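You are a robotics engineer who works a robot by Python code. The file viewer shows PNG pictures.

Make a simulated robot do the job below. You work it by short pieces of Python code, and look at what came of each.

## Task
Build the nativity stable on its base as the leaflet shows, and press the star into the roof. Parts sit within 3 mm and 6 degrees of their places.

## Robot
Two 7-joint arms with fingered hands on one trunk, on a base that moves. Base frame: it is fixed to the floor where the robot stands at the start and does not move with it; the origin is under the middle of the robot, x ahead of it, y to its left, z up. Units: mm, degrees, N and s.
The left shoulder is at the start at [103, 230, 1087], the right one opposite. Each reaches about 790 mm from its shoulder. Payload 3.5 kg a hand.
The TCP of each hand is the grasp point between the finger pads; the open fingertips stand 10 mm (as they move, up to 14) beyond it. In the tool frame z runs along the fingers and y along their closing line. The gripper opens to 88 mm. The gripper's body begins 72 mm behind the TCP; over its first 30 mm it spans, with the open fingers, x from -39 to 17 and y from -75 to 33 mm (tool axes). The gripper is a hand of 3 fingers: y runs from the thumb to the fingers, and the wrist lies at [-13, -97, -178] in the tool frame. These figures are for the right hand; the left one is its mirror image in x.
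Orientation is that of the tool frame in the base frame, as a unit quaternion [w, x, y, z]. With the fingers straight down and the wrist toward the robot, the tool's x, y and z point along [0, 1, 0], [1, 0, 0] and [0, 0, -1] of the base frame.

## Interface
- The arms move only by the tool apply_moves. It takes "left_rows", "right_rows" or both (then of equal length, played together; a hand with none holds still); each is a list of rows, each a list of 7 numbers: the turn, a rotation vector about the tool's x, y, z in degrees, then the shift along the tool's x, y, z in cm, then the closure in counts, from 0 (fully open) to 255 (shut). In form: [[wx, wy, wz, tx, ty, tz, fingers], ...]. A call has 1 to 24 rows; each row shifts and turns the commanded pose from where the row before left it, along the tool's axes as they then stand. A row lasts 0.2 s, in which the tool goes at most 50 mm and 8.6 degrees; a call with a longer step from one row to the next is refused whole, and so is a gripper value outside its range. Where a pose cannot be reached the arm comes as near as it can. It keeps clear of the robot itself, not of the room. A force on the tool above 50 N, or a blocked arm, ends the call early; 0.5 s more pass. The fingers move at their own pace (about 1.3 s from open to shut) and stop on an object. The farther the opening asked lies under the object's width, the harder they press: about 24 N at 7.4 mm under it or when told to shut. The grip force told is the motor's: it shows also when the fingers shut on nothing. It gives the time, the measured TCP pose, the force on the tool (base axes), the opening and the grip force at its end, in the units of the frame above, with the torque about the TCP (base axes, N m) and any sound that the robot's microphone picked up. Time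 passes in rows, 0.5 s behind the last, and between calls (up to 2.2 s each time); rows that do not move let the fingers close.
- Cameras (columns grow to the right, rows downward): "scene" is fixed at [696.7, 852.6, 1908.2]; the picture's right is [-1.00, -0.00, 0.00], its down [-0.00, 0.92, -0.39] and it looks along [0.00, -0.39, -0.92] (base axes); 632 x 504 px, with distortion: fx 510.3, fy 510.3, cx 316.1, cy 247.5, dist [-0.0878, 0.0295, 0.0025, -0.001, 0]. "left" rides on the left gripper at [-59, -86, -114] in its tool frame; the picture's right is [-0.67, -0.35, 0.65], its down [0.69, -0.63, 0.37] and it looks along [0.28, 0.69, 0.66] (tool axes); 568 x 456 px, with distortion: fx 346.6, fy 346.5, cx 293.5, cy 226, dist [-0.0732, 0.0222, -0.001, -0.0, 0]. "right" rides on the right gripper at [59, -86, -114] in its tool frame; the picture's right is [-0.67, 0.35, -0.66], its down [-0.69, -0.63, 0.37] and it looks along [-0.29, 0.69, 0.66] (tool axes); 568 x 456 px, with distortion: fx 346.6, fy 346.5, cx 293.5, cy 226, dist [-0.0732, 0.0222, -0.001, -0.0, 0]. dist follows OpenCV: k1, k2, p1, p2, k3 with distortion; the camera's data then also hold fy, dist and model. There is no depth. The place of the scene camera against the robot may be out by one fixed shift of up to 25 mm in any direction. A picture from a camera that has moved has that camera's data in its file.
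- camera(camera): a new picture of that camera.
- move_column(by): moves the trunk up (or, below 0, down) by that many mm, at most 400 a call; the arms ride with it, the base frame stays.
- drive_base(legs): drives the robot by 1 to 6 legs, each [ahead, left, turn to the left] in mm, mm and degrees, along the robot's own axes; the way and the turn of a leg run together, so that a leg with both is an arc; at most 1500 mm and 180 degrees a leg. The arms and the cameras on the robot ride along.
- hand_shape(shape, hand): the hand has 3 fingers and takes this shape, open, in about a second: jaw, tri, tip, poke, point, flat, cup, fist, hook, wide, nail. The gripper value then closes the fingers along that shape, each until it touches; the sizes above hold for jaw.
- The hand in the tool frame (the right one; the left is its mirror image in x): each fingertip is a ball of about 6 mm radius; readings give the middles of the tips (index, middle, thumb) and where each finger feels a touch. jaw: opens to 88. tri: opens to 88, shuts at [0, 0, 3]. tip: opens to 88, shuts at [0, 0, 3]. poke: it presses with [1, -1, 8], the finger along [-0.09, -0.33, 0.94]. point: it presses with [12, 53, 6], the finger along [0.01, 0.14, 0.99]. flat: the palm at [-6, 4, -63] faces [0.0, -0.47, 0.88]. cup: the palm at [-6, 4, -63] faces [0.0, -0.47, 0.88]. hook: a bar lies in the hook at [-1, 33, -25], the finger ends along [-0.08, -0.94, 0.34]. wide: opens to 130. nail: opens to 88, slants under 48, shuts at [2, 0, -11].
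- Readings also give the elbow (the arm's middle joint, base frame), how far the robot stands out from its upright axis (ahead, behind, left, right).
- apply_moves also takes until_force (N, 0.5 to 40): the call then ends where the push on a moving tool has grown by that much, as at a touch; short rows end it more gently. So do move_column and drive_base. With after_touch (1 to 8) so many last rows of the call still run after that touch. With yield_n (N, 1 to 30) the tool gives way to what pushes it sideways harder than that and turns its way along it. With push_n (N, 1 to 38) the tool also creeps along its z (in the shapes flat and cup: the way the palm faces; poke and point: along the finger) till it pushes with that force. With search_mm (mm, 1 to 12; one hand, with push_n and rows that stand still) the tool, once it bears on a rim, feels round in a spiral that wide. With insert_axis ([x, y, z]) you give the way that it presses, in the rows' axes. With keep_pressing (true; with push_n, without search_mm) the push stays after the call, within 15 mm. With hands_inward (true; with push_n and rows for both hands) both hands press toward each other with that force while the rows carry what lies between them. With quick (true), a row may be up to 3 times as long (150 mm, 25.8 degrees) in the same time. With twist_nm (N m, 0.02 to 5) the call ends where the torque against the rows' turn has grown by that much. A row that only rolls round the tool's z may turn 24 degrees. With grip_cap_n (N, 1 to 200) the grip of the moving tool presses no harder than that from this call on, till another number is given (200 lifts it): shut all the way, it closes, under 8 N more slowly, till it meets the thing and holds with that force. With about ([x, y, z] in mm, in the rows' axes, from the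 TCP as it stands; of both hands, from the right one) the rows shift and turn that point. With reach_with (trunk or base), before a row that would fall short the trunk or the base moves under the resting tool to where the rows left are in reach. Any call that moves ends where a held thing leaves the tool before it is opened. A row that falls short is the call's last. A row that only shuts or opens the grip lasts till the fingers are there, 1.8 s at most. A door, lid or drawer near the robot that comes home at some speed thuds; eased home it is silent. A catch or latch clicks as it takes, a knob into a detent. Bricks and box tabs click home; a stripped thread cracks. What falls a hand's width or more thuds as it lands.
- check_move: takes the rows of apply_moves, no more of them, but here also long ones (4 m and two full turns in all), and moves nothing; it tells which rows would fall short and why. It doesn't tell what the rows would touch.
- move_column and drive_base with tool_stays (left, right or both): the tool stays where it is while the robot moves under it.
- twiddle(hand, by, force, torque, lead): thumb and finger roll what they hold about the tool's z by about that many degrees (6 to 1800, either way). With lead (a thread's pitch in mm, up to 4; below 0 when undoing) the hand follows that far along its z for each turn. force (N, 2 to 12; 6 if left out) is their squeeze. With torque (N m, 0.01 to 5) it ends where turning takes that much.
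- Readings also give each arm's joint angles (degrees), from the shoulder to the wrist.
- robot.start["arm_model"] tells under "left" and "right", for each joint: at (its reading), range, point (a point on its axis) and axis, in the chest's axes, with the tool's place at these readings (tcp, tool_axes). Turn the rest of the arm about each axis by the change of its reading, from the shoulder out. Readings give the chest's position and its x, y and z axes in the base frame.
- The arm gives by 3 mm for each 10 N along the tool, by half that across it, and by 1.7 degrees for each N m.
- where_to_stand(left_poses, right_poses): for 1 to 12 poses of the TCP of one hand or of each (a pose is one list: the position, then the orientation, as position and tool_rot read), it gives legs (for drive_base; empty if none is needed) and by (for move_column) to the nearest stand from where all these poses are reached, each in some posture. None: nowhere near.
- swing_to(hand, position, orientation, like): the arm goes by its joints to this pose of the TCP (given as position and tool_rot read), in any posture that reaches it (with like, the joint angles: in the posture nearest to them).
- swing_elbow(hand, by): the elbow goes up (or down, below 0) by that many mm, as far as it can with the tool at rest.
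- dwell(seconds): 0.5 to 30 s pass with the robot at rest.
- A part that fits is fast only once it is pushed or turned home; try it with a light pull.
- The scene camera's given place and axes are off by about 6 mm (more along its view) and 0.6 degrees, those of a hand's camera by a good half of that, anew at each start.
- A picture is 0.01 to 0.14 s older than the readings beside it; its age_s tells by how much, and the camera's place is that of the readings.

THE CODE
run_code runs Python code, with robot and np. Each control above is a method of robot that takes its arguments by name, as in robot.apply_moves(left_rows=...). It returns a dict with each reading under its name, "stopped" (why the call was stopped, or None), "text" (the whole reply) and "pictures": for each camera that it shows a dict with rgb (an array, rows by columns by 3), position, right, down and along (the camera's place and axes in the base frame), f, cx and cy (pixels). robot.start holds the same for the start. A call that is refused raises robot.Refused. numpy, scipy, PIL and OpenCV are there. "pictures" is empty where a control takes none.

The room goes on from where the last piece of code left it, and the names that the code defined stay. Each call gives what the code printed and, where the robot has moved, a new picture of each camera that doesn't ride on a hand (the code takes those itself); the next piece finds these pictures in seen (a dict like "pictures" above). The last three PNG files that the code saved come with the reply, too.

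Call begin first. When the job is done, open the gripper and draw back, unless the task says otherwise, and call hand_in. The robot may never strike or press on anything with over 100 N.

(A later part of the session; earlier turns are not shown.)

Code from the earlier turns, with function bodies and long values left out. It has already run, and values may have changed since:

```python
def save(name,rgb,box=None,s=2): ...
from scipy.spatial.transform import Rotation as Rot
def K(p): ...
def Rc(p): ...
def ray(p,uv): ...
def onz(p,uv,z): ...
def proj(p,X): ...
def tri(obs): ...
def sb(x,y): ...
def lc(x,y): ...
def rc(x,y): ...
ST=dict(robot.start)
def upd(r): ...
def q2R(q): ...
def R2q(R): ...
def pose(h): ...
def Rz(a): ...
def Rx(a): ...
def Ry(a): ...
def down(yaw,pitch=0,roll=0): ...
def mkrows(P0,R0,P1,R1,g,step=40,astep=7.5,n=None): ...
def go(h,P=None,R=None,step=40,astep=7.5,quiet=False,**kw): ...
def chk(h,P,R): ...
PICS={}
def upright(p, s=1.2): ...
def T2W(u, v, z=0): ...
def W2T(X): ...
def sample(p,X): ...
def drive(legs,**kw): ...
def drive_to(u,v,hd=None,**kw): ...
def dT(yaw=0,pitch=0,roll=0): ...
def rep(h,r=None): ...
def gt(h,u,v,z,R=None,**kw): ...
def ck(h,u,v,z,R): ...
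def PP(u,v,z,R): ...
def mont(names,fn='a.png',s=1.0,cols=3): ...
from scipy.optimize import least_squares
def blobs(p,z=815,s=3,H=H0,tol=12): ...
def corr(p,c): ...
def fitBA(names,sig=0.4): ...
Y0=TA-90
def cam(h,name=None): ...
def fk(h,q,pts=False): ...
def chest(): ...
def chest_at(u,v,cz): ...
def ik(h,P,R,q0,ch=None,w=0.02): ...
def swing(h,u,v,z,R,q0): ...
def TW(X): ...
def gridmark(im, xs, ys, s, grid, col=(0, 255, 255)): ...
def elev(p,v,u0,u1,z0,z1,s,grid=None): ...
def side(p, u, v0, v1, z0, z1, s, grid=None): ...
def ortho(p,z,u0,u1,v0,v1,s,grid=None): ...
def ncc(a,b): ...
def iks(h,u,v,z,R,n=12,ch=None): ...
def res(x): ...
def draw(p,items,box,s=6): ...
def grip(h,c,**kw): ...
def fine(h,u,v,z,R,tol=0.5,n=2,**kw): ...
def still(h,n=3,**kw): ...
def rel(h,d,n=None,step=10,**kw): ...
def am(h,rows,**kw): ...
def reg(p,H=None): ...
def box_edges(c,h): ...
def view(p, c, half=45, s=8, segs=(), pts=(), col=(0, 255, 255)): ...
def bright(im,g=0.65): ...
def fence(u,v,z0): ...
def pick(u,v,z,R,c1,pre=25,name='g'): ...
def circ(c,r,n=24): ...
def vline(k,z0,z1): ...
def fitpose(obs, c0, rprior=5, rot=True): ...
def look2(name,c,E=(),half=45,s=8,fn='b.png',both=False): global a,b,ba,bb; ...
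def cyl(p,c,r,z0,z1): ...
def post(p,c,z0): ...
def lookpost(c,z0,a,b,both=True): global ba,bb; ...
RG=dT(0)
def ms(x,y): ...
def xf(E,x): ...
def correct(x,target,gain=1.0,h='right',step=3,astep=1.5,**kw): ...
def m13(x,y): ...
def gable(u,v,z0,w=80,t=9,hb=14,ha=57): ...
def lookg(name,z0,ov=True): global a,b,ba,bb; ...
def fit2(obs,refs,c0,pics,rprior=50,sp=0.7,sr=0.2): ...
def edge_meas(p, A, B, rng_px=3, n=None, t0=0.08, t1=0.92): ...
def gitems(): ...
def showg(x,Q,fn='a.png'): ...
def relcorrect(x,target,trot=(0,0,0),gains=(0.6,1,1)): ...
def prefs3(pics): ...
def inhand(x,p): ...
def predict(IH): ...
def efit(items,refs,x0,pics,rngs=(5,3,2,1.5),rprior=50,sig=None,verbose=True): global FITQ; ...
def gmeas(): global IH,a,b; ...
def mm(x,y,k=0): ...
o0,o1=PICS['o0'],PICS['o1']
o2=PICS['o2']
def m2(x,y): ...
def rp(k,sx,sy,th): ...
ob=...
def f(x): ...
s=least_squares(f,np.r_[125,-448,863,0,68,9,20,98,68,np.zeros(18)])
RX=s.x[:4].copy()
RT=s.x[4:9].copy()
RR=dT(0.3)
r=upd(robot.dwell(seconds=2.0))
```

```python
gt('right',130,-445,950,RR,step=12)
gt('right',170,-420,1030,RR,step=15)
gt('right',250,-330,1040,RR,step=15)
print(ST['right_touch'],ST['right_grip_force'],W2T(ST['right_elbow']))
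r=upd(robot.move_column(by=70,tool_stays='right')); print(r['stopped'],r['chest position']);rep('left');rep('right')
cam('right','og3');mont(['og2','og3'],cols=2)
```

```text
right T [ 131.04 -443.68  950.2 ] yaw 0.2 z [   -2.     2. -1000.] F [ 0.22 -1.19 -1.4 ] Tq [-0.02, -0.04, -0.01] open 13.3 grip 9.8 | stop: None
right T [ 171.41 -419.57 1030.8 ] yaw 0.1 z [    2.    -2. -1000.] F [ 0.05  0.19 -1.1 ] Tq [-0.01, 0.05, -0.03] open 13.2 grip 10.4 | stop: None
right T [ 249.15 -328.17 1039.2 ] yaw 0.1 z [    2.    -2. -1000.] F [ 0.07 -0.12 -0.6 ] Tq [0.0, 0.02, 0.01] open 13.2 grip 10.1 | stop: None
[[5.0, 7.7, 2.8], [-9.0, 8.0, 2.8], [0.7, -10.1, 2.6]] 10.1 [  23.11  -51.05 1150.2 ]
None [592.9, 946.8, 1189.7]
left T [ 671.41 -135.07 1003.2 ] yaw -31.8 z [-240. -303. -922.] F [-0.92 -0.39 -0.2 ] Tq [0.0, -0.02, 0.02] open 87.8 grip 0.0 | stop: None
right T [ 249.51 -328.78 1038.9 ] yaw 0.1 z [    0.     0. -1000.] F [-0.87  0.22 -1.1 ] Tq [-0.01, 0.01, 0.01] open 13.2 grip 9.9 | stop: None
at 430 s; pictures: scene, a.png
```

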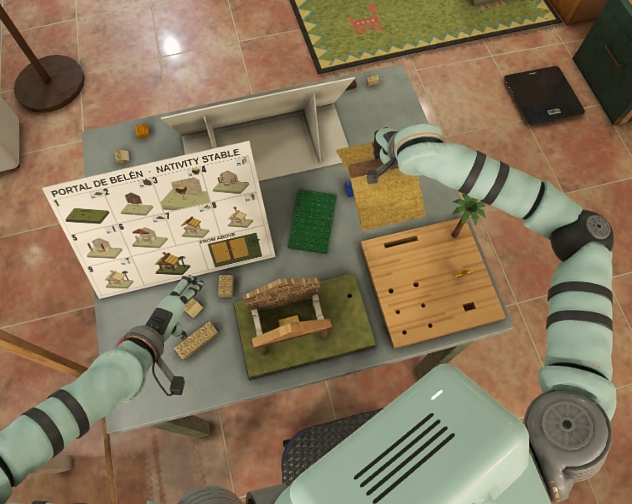

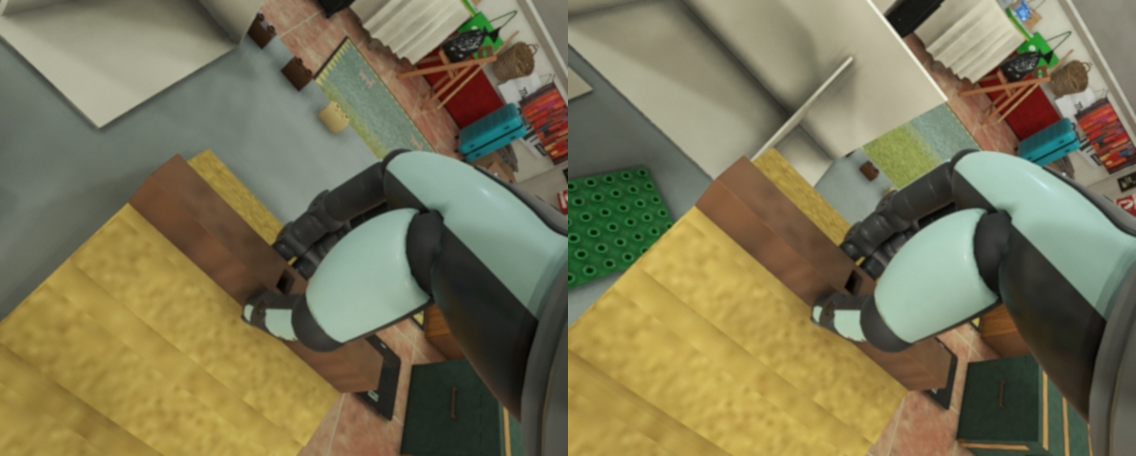

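```python
r=drive_to(500,340,Y0); rep('left');rep('right')
gt('right',330,-190,1060,dT(45),step=15,astep=4)
gt('right',350,-130,1070,dT(90),step=15,astep=4)
print(ST['left_joint angles'])
ck('left',690,-60,930,dT(-55,60))
```

```text
drive None [653.5, 1021.3, -75.9] [663.0, 257.0, 592.0, 459.0]
left T [ 751.68  -77.57 1005.1 ] yaw -31.7 z [-236. -304. -923.] F [-0.61  0.05  0.  ] Tq [0.02, 0.03, 0.02] open 87.8 grip 0.1 | stop: None
right T [ 333.03 -272.29 1038.8 ] yaw 0.5 z [   -0.    -4. -1000.] F [ 0.53 -0.34 -0.3 ] Tq [0.06, -0.02, 0.02] open 13.2 grip 10.4 | stop: None
right T [ 326.78 -191.83 1060.7 ] yaw 44.7 z [    2.    -1. -1000.] F [ 0.17 -0.15 -1.2 ] Tq [0.0, 0.0, 0.0] open 13.1 grip 8.8 | stop: None
right T [ 349.06 -127.19 1070.2 ] yaw 90.2 z [    1.     6. -1000.] F [ 0.   0.  -1.6] Tq [-0.01, -0.02, -0.03] open 13.2 grip 9.9 | stop: None
[111.9, 99.7, -133.5, 134.8, 158.3, 17.2, -72.2]
every row is in reach
left fingertips at the last pose, as now bent (base frame): [[918.0, 659.0, 971.0], [927.0, 649.0, 972.0], [955.0, 694.0, 886.0]]
at 438 s; pictures: scene
```

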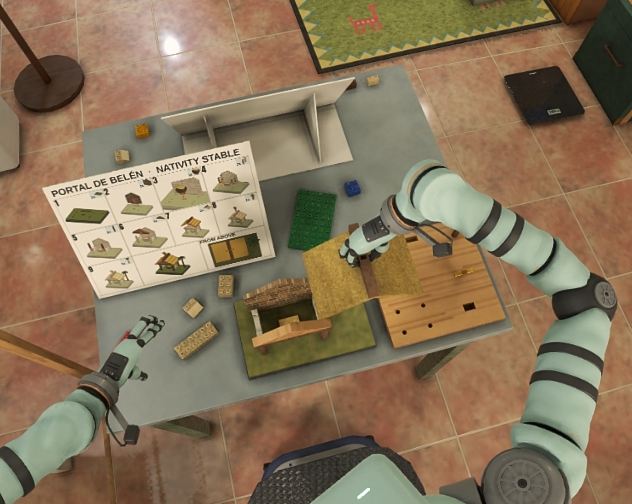

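```python
gt('left',700,-60,925,dT(-55,55)); print(ST['left_joint angles'],W2T(ST['left_elbow']))
gt('right',499,-120,1100,dT(90),step=15)
a=cam('right','ou0');b=cam('left','ou0l')
mont([a['rgb'],b['rgb']],cols=2,s=1.3)
im,bb=view(b,[499,-120,1040],130,5.5);mont([bright(im)],'b.png',cols=1)
```

```text
left T [699.73 -57.71 924.3 ] yaw -54.8 z [-673. -473. -569.] F [-1.11 -0.75  0.  ] Tq [0.04, 0.03, 0.02] open 87.8 grip 0.0 | stop: None
[57.6, 81.0, -103.5, 113.5, 49.3, 59.7, -19.0] [1011.52  166.86 1173.4 ]
right T [ 501.94 -120.53 1099.  ] yaw 90.1 z [    2.     1. -1000.] F [-0.12 -0.49 -1.3 ] Tq [0.0, 0.02, 0.0] open 13.2 grip 9.7 | stop: None
at 442 s; pictures: scene, a.png, b.png
```

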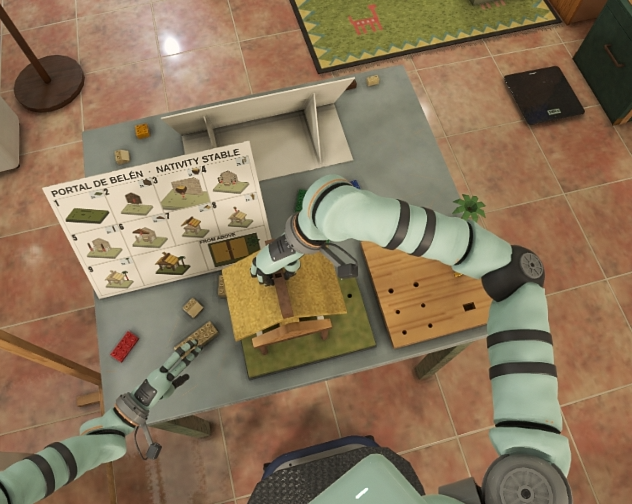

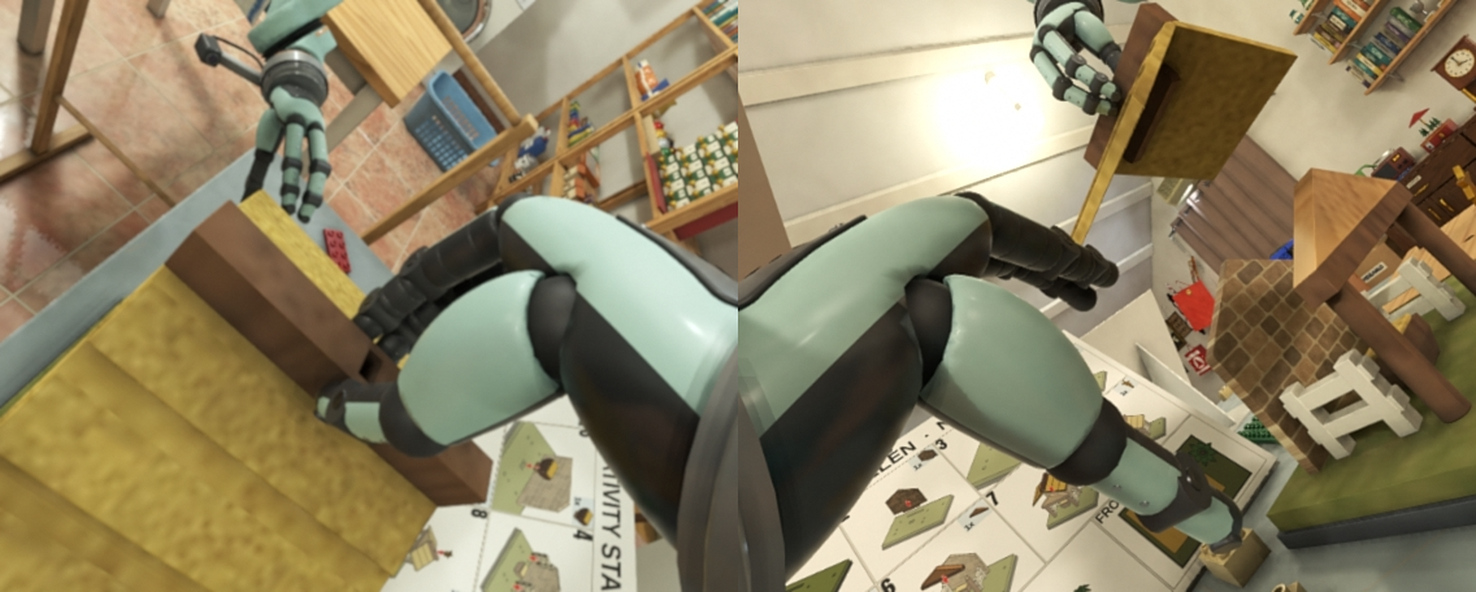

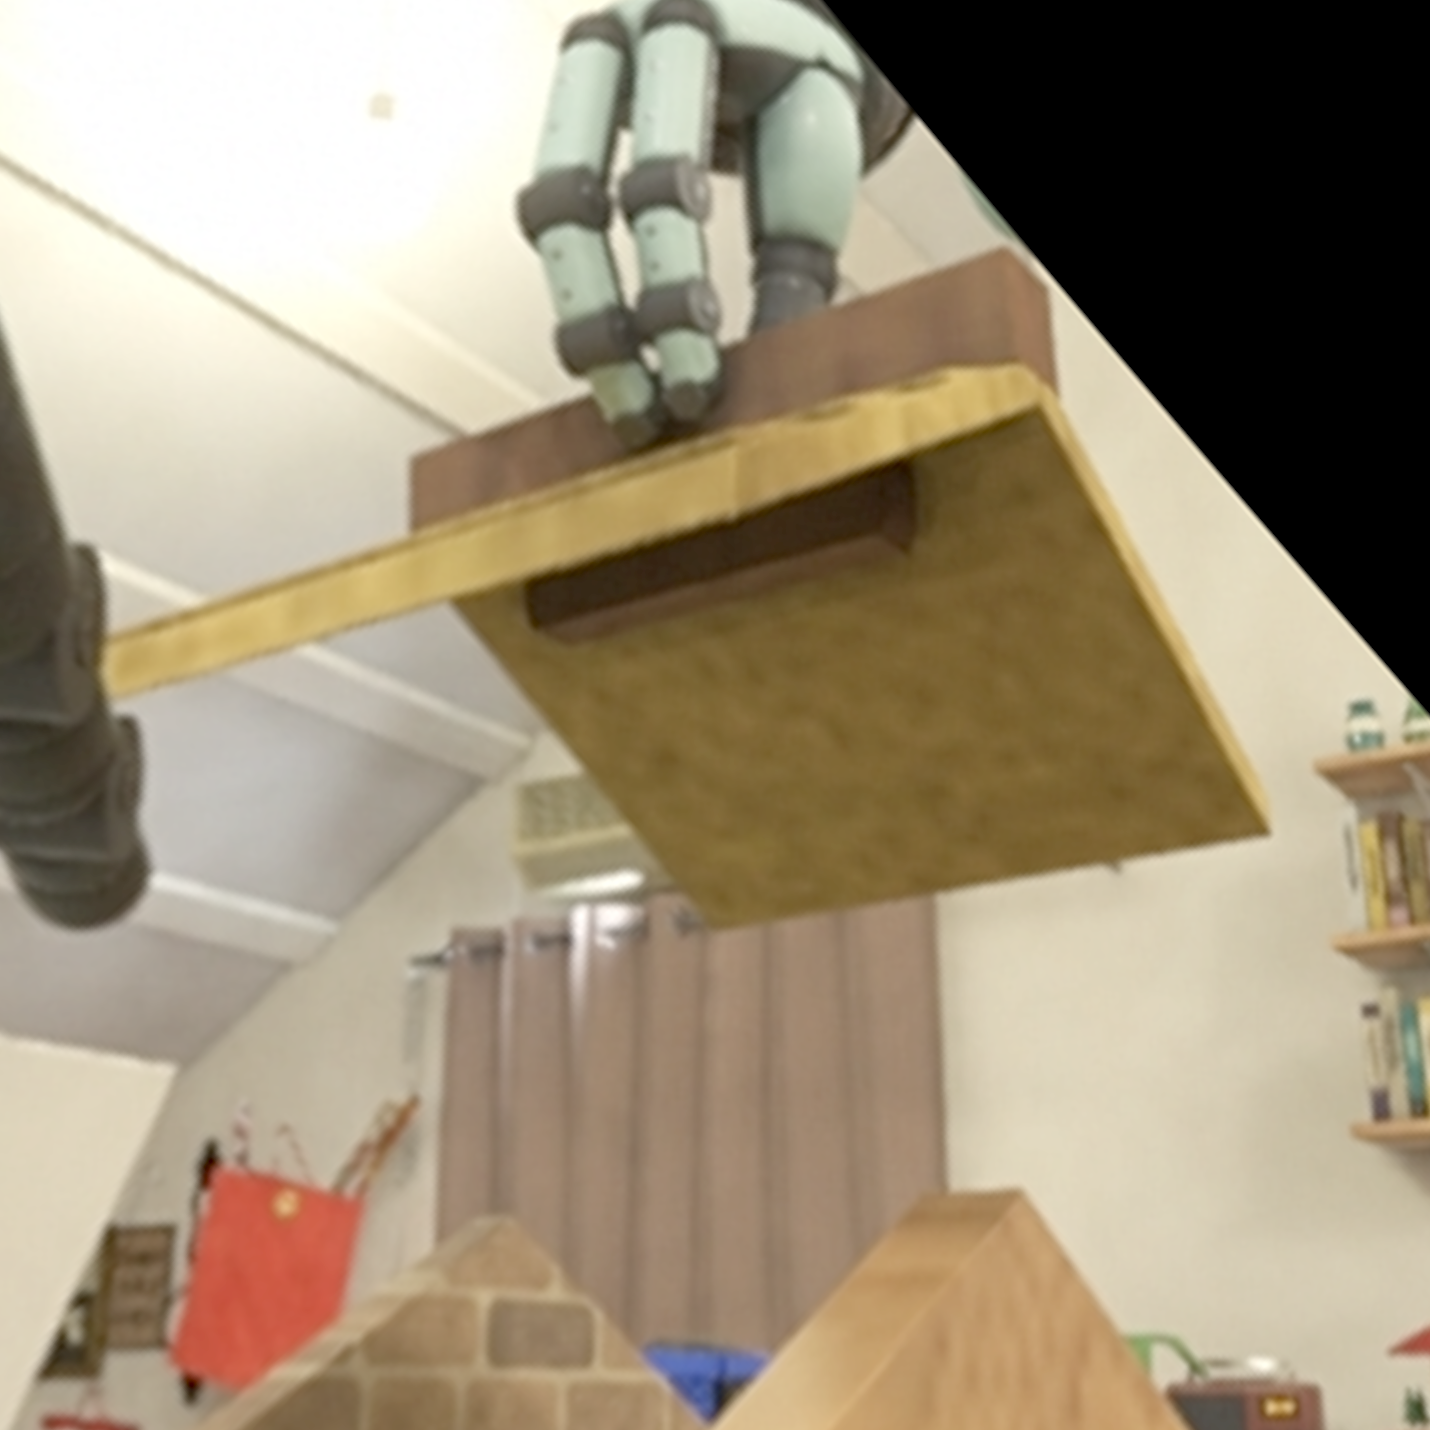

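```python
def rm(k,th):
    Sb,Db,Da,rw,rd,y0,y1=th
    return np.array({'eb_LF':(Sb,67,-Db),'eb_RF':(-Sb,67,-Db),'eb_RB':(-Sb,-67,-Db),'ap':(0,67,-Da),'rLB':(rw,y0,-rd),'rRB':(-rw,y0,-rd),'rLF':(rw,y1,-rd),'rRF':(-rw,y1,-rd)}[k] if isinstance(k,str) else k,float)
ob=[(1,bb(*uv),k) for uv,k in[((413,455),(9,-67,0)),((1005,247),(9,67,0)),((1047,288),(-9,67,0)),((735,518),'eb_LF'),((733,447),(99.6,67,-72.3)),((1268,833),'eb_RF'),((711,931),'eb_RB'),((1041,407),'ap'),((531,627),'rLB'),((560,645),'rRB'),((881,531),'rLF'),((912,553),'rRF')]]
ob+=[(0,m13(*uv),k) for uv,k in[((229,199),(9,67,0)),((192,231),(-9,67,0)),((166,265),(-9,67,-21)),((493,462),(9,-67,0)),((486,502),(-9,-67,0)),((441,507),(-9,-67,-21))]]
def f(x):
    Q=[corr(p,x[13+6*i:19+6*i]) for i,p in enumerate([a,b])];R=Rot.from_rotvec(x[3:6],degrees=True).as_matrix()
    return np.r_[np.concatenate([(proj(Q[i],T2W(*(x[:3]+R@rm(k,x[6:13]))))[0]-uv)/.6 for i,uv,k in ob]),x[13:]/np.tile([.8]*3+[.2]*3,2)]
s=least_squares(f,np.r_[500,-120,1106,0,0,0,96,78,24,5,40,-40,40,np.zeros(12)]);print(s.x[:6],s.x[6:13],np.sqrt(np.mean(s.fun**2)));print(s.fun[:36].reshape(-1,2).T*.6)
xr=s.x[:6].copy();TH=s.x[6:13].copy();IH=inhand(xr,a)
```

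```text
[ 499.25 -119.78 1108.36    0.74    1.86    0.07] [ 99.31  82.22  26.63   5.37  44.01 -39.85  38.15] 0.8154100918434648
[[-0.06  0.05  0.61  0.23 -0.51  0.08  0.03 -0.25  0.06  0.25  0.19 -0.46  0.74  0.48 -1.22  0.07 -0.36  0.2 ]
 [-0.34  0.22  0.3  -0.05 -0.2   0.39 -1.    0.32  0.6  -0.45 -0.02 -0.12  0.75  0.17 -0.67 -1.76  0.71  0.55]]
at 442 s; pictures: none, as the robot has not moved
```

```python
for t in[(700,-150,915,-75,50),(700,-130,915,-70,50)]:
    ck('left',*t[:3],dT(*t[3:]));q,e,m=ik('left',T2W(*t[:3]),dT(*t[3:]),np.array(ST['left_joint angles']));c_,Rch=chest();print(np.round(q),e,m,W2T(c_+Rch@fk('left',q,True)[2][3]))
# where is the rack's top rail?
```

```text
every row is in reach
left fingertips at the last pose, as now bent (base frame): [[939.0, 577.0, 952.0], [945.0, 564.0, 952.0], [998.0, 604.0, 877.0]]
[ 54.  65. -79.  77.  -2.  65.  33.] 0.01109477108280552 66.65608442005096 [ 969.74  115.67 1115.33]
every row is in reach
left fingertips at the last pose, as now bent (base frame): [[936.0, 594.0, 952.0], [942.0, 582.0, 952.0], [992.0, 626.0, 877.0]]
[ 53.  70. -83.  88.  10.  57.  26.] 0.009056553517776922 56.32197148347747 [ 986.22  133.1  1129.97]
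at 442 s; pictures: scene
```

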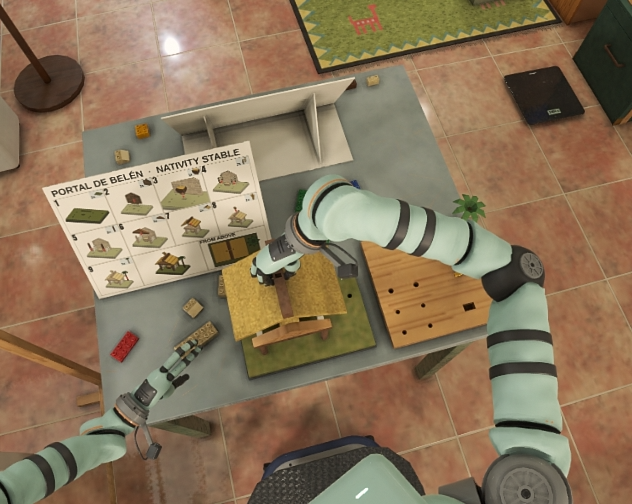

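```python
gt('left',695,-175,890,dT(-78,50),step=25)
x=predict(IH);correct(x,[499.3,-122.5,1060],step=12)
a=cam('right','ov0');b=cam('left','ov0l');print(W2T(b['position']))
im,bb=view(b,[499,-122,985],110,6.5);mont([bright(im)],'b.png',cols=1)
```

```text
left T [ 697.95 -176.05  891.9 ] yaw -78.2 z [-747. -159. -645.] F [ 0.63 -0.36  0.  ] Tq [-0.02, 0.01, 0.02] open 87.8 grip 0.1 | stop: None
to [ 502.29 -123.37 1050.74]
right T [ 501.15 -123.73 1049.5 ] yaw 90.2 z [  35.   -6. -999.] F [-0.87 -0.2  -1.8 ] Tq [0.0, 0.01, 0.0] open 13.8 grip 11.9 | stop: None
[820.36 -92.87 900.79]
at 445 s; pictures: scene, b.png
```

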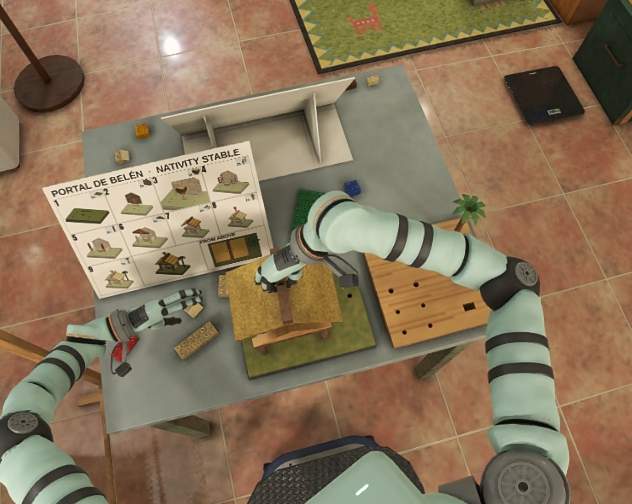

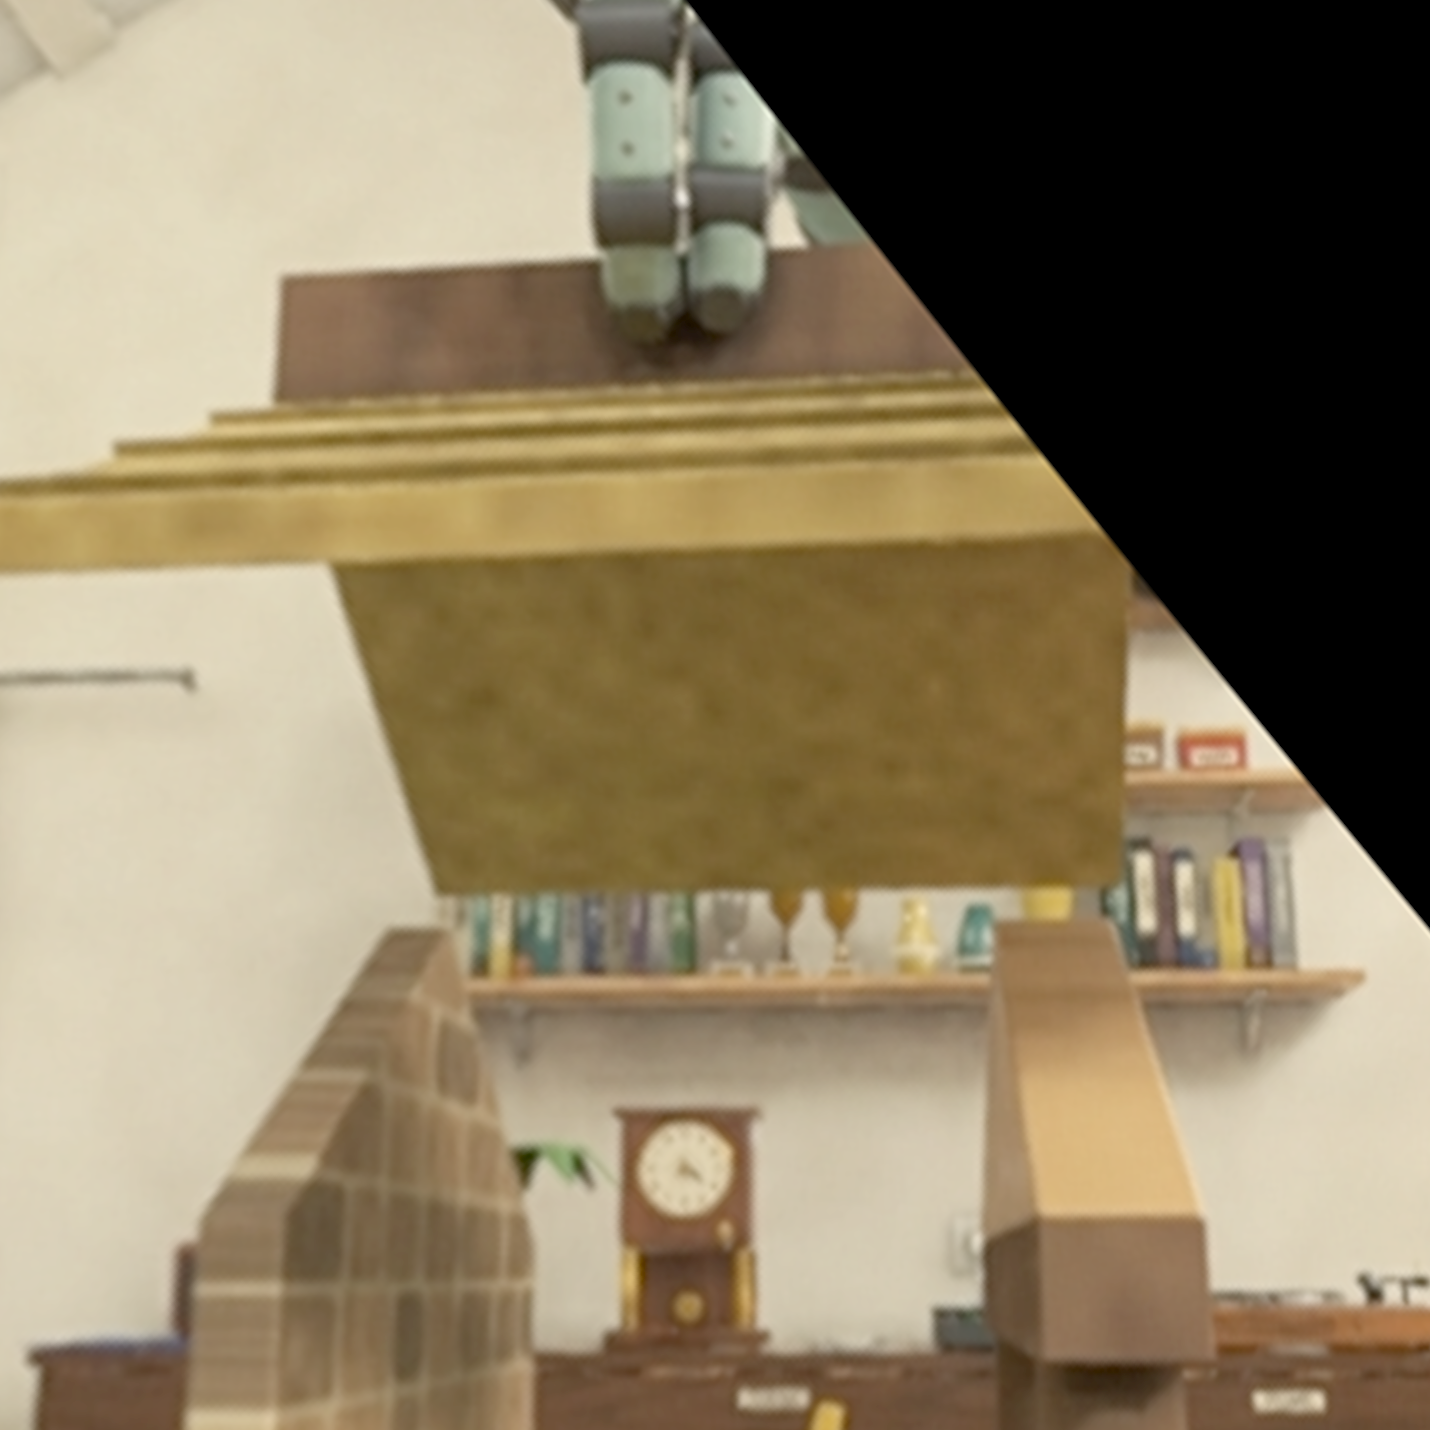

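```python
gt('left',695,-180,895,dT(-88,56),step=25)
rel('right',[0,0,60],step=12)
a=cam('right','ov1');b=cam('left','ov1l');print(W2T(b['position']))
x=predict(IH);print(x)
mont([bright(side(b,504.7,-210,-35,930,1135,6,10),.5)],'b.png',cols=1)
```

```text
left T [ 694.22 -180.69  896.2 ] yaw -87.6 z [-831.  -29. -555.] F [-0.03  1.14 -0.1 ] Tq [0.02, 0.01, 0.0] open 87.8 grip 0.1 | stop: None
right T [ 502.92 -123.24 1111.9 ] yaw 90.2 z [  35.   -6. -999.] F [-0.24  0.68 -0.5 ] Tq [0.0, 0.03, -0.01] open 14.1 grip 13.8 | stop: None
[ 830.64 -120.28  889.04]
[ 499.92 -122.44 1121.16    0.35   -0.05    0.16]
at 447 s; pictures: scene, b.png
```

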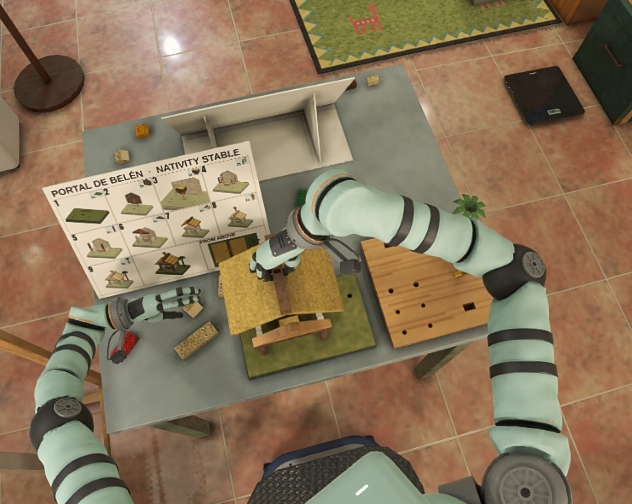

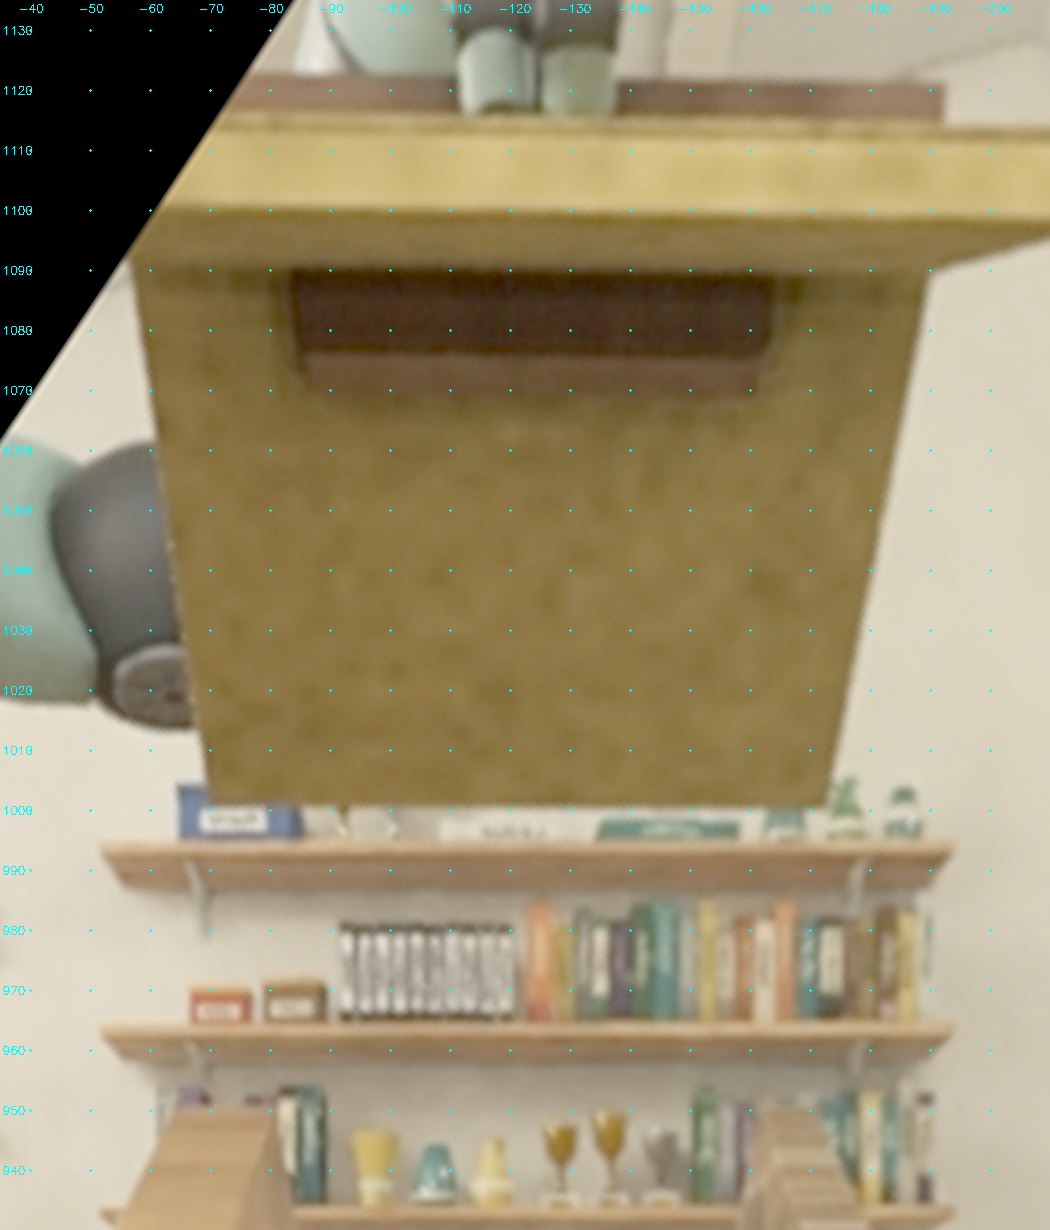

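```python
import inspect
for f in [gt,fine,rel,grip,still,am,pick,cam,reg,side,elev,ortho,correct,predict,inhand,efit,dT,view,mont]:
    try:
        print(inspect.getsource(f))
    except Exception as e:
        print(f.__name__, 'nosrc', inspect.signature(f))
rep('right'); rep('left')
print(predict(IH))
```

```text
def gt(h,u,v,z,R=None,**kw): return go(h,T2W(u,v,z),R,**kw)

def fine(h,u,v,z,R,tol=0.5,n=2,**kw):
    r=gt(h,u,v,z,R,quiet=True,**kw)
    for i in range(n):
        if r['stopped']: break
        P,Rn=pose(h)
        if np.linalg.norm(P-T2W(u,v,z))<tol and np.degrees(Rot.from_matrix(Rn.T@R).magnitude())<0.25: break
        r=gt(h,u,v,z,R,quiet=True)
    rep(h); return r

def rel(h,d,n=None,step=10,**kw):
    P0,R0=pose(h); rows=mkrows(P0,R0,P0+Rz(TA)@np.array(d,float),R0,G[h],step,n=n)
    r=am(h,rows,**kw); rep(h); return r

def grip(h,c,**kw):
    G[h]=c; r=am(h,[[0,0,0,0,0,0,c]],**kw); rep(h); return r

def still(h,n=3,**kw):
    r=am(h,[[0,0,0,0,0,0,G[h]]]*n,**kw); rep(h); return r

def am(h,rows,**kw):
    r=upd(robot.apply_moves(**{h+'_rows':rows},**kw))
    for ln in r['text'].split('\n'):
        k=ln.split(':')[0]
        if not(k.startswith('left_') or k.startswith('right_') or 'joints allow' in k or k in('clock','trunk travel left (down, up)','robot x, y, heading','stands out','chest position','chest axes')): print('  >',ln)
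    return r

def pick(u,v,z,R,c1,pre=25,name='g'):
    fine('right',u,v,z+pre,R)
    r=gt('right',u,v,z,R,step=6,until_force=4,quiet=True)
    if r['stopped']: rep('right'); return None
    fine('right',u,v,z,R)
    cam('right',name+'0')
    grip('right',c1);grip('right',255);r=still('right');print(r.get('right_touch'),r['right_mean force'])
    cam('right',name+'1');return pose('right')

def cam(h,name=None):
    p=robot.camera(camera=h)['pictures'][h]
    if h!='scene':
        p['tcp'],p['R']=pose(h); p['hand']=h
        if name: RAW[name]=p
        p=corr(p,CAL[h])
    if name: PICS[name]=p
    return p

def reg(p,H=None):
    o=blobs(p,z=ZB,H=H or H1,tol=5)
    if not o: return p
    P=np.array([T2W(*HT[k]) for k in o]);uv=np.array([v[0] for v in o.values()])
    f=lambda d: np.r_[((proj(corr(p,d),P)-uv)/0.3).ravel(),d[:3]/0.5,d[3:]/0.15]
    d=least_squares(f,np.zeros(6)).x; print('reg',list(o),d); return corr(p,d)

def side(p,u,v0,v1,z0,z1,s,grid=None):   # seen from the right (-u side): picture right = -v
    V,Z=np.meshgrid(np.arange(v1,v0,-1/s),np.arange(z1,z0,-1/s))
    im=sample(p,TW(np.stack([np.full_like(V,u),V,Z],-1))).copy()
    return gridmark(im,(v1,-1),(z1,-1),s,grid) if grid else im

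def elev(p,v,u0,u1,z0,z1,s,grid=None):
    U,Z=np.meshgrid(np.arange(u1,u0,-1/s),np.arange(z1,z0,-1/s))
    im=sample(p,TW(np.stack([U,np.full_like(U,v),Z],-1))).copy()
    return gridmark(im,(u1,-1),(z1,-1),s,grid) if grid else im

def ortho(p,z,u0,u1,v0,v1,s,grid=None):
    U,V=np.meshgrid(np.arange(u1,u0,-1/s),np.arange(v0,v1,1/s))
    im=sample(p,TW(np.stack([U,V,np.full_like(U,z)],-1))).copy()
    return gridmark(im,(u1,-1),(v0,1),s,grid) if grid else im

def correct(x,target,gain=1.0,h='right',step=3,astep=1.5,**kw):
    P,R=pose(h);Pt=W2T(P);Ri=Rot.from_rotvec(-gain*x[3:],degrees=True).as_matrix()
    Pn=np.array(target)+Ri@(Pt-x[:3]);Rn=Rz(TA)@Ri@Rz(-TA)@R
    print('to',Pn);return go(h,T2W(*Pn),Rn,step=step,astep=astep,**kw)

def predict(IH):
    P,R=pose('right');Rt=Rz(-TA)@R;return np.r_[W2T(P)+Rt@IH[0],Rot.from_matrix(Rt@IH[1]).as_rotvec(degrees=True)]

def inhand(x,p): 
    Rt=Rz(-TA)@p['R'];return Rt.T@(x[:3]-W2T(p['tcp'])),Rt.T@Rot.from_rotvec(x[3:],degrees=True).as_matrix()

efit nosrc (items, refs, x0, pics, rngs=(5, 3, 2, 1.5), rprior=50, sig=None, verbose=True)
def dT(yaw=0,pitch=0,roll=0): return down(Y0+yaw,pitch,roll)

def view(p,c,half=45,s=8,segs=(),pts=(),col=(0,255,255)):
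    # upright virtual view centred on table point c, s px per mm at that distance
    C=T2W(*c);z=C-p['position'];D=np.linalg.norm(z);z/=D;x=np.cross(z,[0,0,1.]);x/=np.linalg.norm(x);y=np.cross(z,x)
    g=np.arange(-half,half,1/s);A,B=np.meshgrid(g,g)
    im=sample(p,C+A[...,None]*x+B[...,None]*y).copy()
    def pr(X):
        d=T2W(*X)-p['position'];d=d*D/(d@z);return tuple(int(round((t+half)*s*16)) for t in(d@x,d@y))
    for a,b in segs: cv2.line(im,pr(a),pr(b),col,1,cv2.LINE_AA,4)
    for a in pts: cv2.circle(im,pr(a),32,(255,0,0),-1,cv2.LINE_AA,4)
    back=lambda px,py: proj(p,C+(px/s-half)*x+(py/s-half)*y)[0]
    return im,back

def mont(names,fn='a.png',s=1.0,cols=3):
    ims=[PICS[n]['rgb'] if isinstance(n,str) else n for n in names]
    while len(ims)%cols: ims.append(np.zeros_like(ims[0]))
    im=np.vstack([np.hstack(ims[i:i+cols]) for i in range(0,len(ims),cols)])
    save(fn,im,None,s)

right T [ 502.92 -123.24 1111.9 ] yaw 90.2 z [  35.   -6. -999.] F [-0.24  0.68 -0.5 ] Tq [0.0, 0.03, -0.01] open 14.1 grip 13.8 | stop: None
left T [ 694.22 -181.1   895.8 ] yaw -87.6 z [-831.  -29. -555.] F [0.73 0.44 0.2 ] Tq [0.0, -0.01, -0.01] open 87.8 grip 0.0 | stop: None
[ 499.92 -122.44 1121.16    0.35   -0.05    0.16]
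at 447 s; pictures: none, as the robot has not moved
```

```python
x=predict(IH)
r=correct(x,(499.3,-121.8,1030),step=12)
x=predict(IH);print(x)
r=correct(x,(499.3,-121.8,1004),step=5,until_force=4)
x=predict(IH);print(x)
p=cam('left','ro1');q=cam('right','ro1r')
save('a.png',p['rgb'],None,2)
save('b.png',q['rgb'],None,1.5)
save('c.png',side(p,504.7,-210,-35,900,1030,6,grid=10))
```

```text
to [ 502.29 -122.67 1020.74]
right T [ 502.31 -123.2  1019.4 ] yaw 90.2 z [  31.  -11. -999.] F [-0.32  0.8  -0.6 ] Tq [-0.02, -0.02, 0.01] open 14.3 grip 13.4 | stop: None
[ 499.34 -122.34 1028.66    0.04    0.15    0.16]
to [ 502.29 -122.67  994.74]
right T [ 499.82 -123.71  996.2 ] yaw 89.8 z [  41.  -14. -999.] F [-0.41  0.41 -1.1 ] Tq [0.03, -0.04, -0.03] open 14.3 grip 13.6 | stop: None
[ 496.76 -122.81 1005.43   -0.1    -0.4    -0.25]
at 451 s; pictures: scene, a.png, b.png
```

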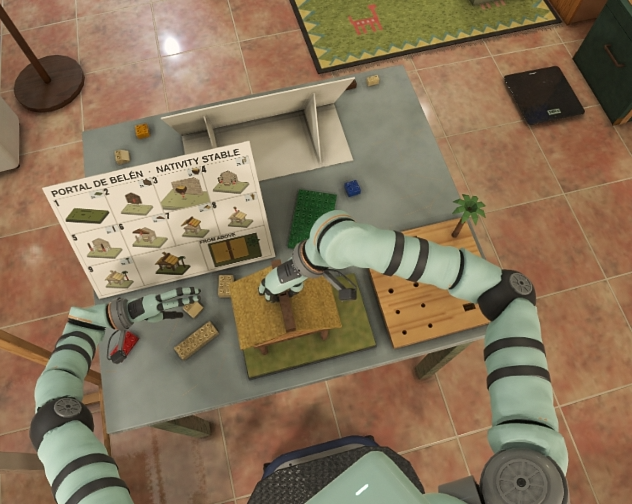

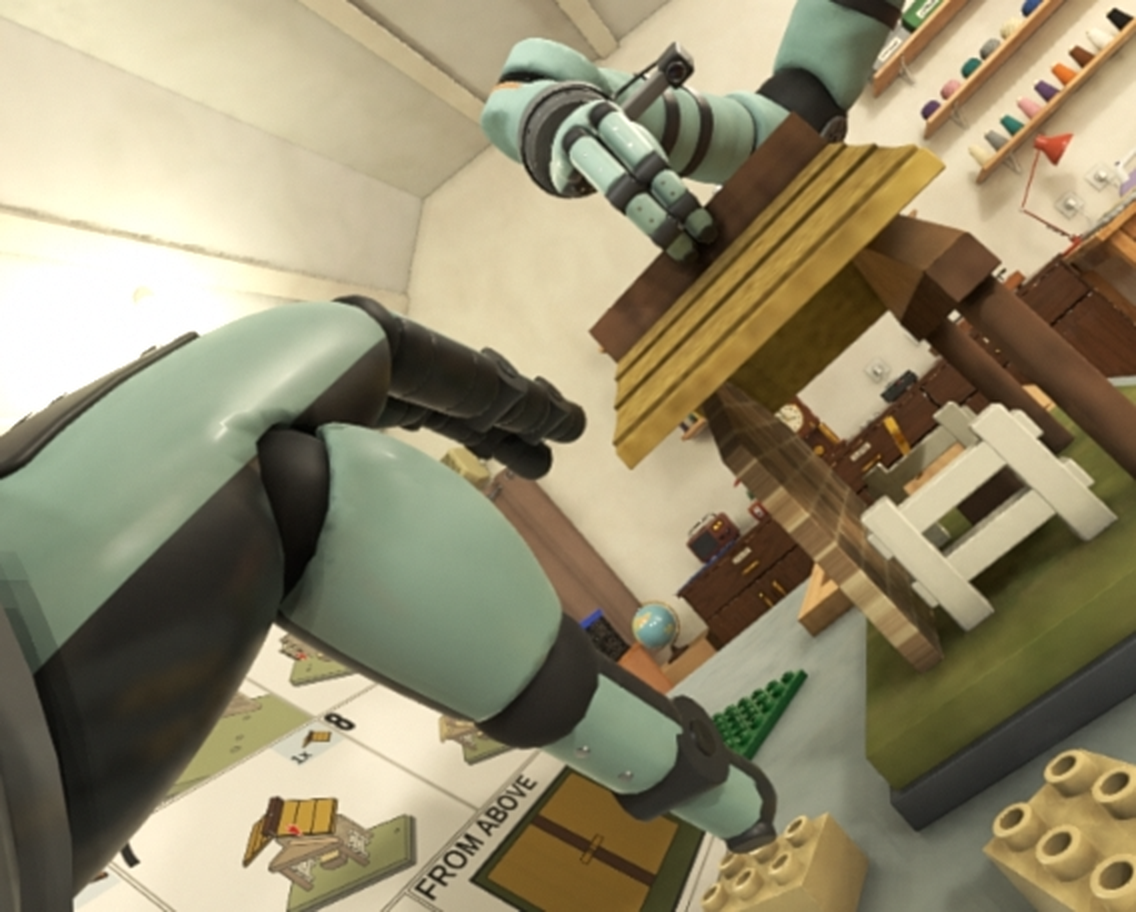

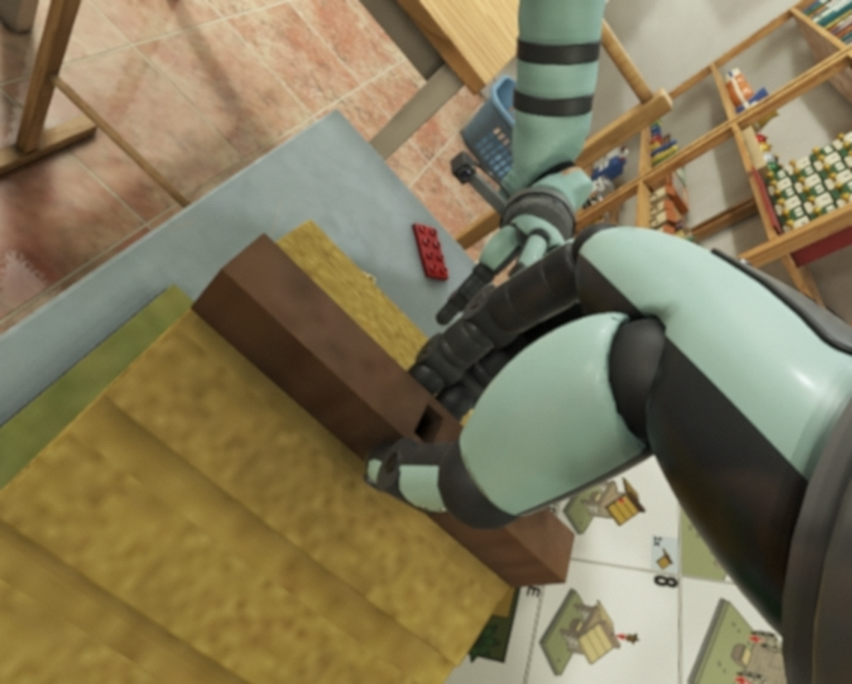

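```python
x=predict(IH)
r=correct(x,(499.3,-121.8,1003),step=5)
x=predict(IH);print(x)
p=cam('left','ro1')
print(W2T(p['position']))
save('a.png',side(bright(p) if False else p,508,-210,-35,900,1030,6,grid=10))
save('b.png',side(p,598.9,-210,-35,880,980,6,grid=10))
```

```text
to [ 502.29 -122.67  993.74]
right T [ 504.01 -120.94  993.5 ] yaw 90.2 z [  31.  -11. -999.] F [ 0.07 -0.12 -0.7 ] Tq [0.03, 0.01, -0.02] open 14.5 grip 15.0 | stop: None
[ 501.04 -120.08 1002.76    0.04    0.15    0.16]
[ 830.61 -120.38  889.04]
at 452 s; pictures: scene
```

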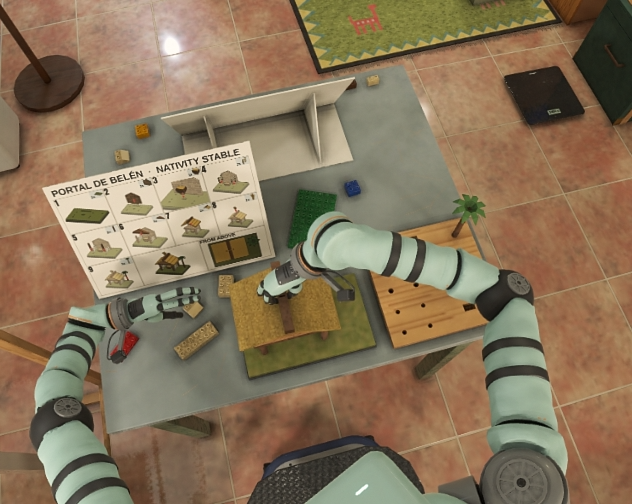

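```python
import os;print(os.getcwd(),os.listdir('.'))
save('a.png',side(p,508,-210,-35,900,1030,6,grid=10),None,1)
save('b.png',side(p,598.9,-210,-35,880,980,6,grid=10),None,1)
```

```text
/workdir/runs/start0 ['now.json', '.link', '.new', 'a.png', '.mark', 'c.png', '.shown', 'printed.txt', 'pics', 'b.png']
at 452 s; pictures: a.png, b.png
```

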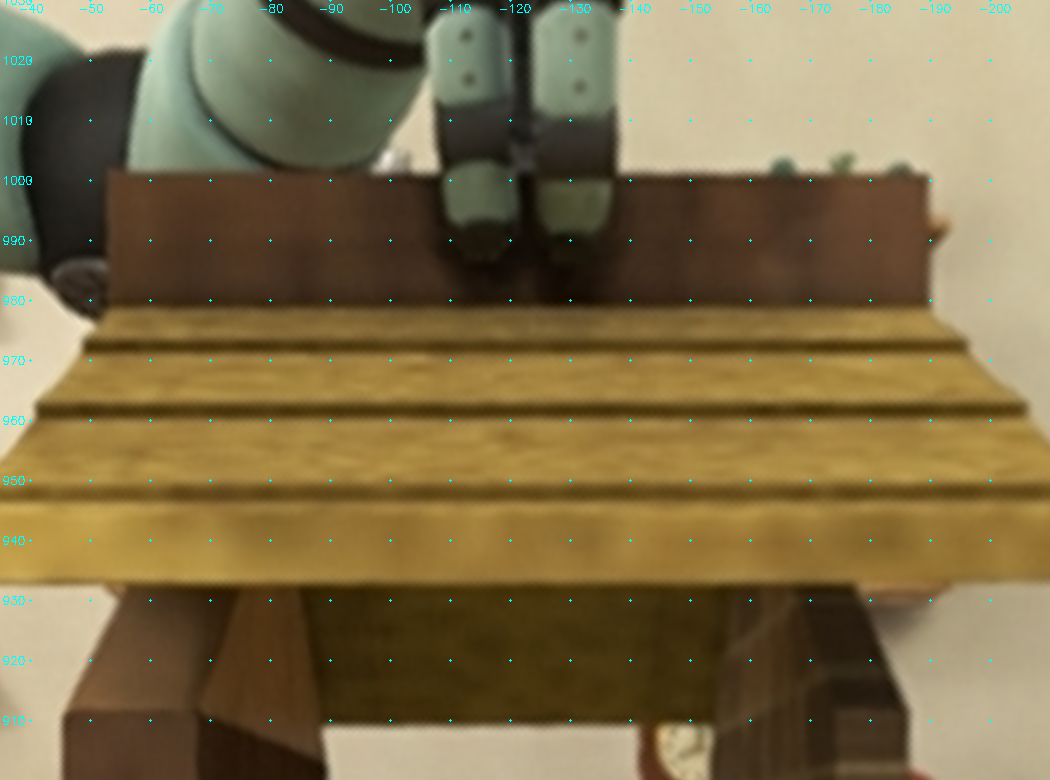

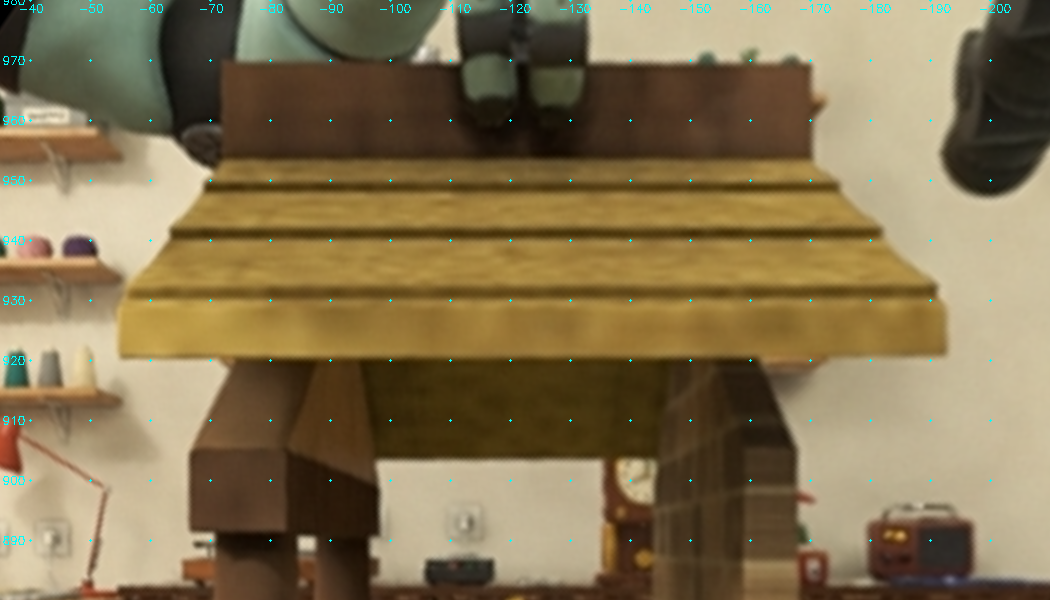

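```python
def campose(h,P,R):
    s=-1 if h=='left' else 1
    c=np.array([59*s,-86,-114.]);al=np.array([-0.285*s,.69,.66]);ri=np.array([-.67,.35*s,-.655*s]);dn=np.array([-.69*s,-.63,.37])
    return P+R@c,R@ri,R@dn,R@al
def inview(h,P,R,X):
    c,ri,dn,al=campose(h,P,R);d=T2W(*X)-c
    return np.array([293.5+346*(d@ri)/(d@al),226+346*(d@dn)/(d@al)]) if d@al>0 else np.array([1e4,1e4])
Pl,Rl=pose('left')
for X in [(499,-122,1000),(599,-55,925),(499,-72,950)]: print(inview('left',Pl,Rl,X))
q0=np.array(ST['left_joint angles'])
res=[]
for C in [(520,140,930),(580,130,930),(640,120,930)]:
  for yaw in range(-90,1,15):
    for pitch in range(10,71,15):
      for roll in (-20,0,20):
        R=dT(yaw,pitch,roll);P=T2W(*C)-R@np.array([-59,-86,-114.])
        px=np.array([inview('left',P,R,X) for X in [(499,-55,1000),(599,-55,925),(399,-55,925),(499,-63,890)]])
        if px[:,0].min()<15 or px[:,0].max()>553 or px[:,1].min()<15 or px[:,1].max()>441: continue
        # avoid the finger-covered part of the picture
        if np.any((px[:,0]<330)&(px[:,1]>140)): continue
        q,e,m=ik('left',P,R,q0)
        if e<1: res.append((m,C,yaw,pitch,roll,np.round(W2T(P)),np.round(q)))
for r_ in sorted(res,key=lambda r:-r[0])[:20]: print(r_)
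print(len(res))
```

```text
[344.59 120.93]
[470.61  81.23]
[422.74 114.53]
0
at 452 s; pictures: none, as the robot has not moved
```

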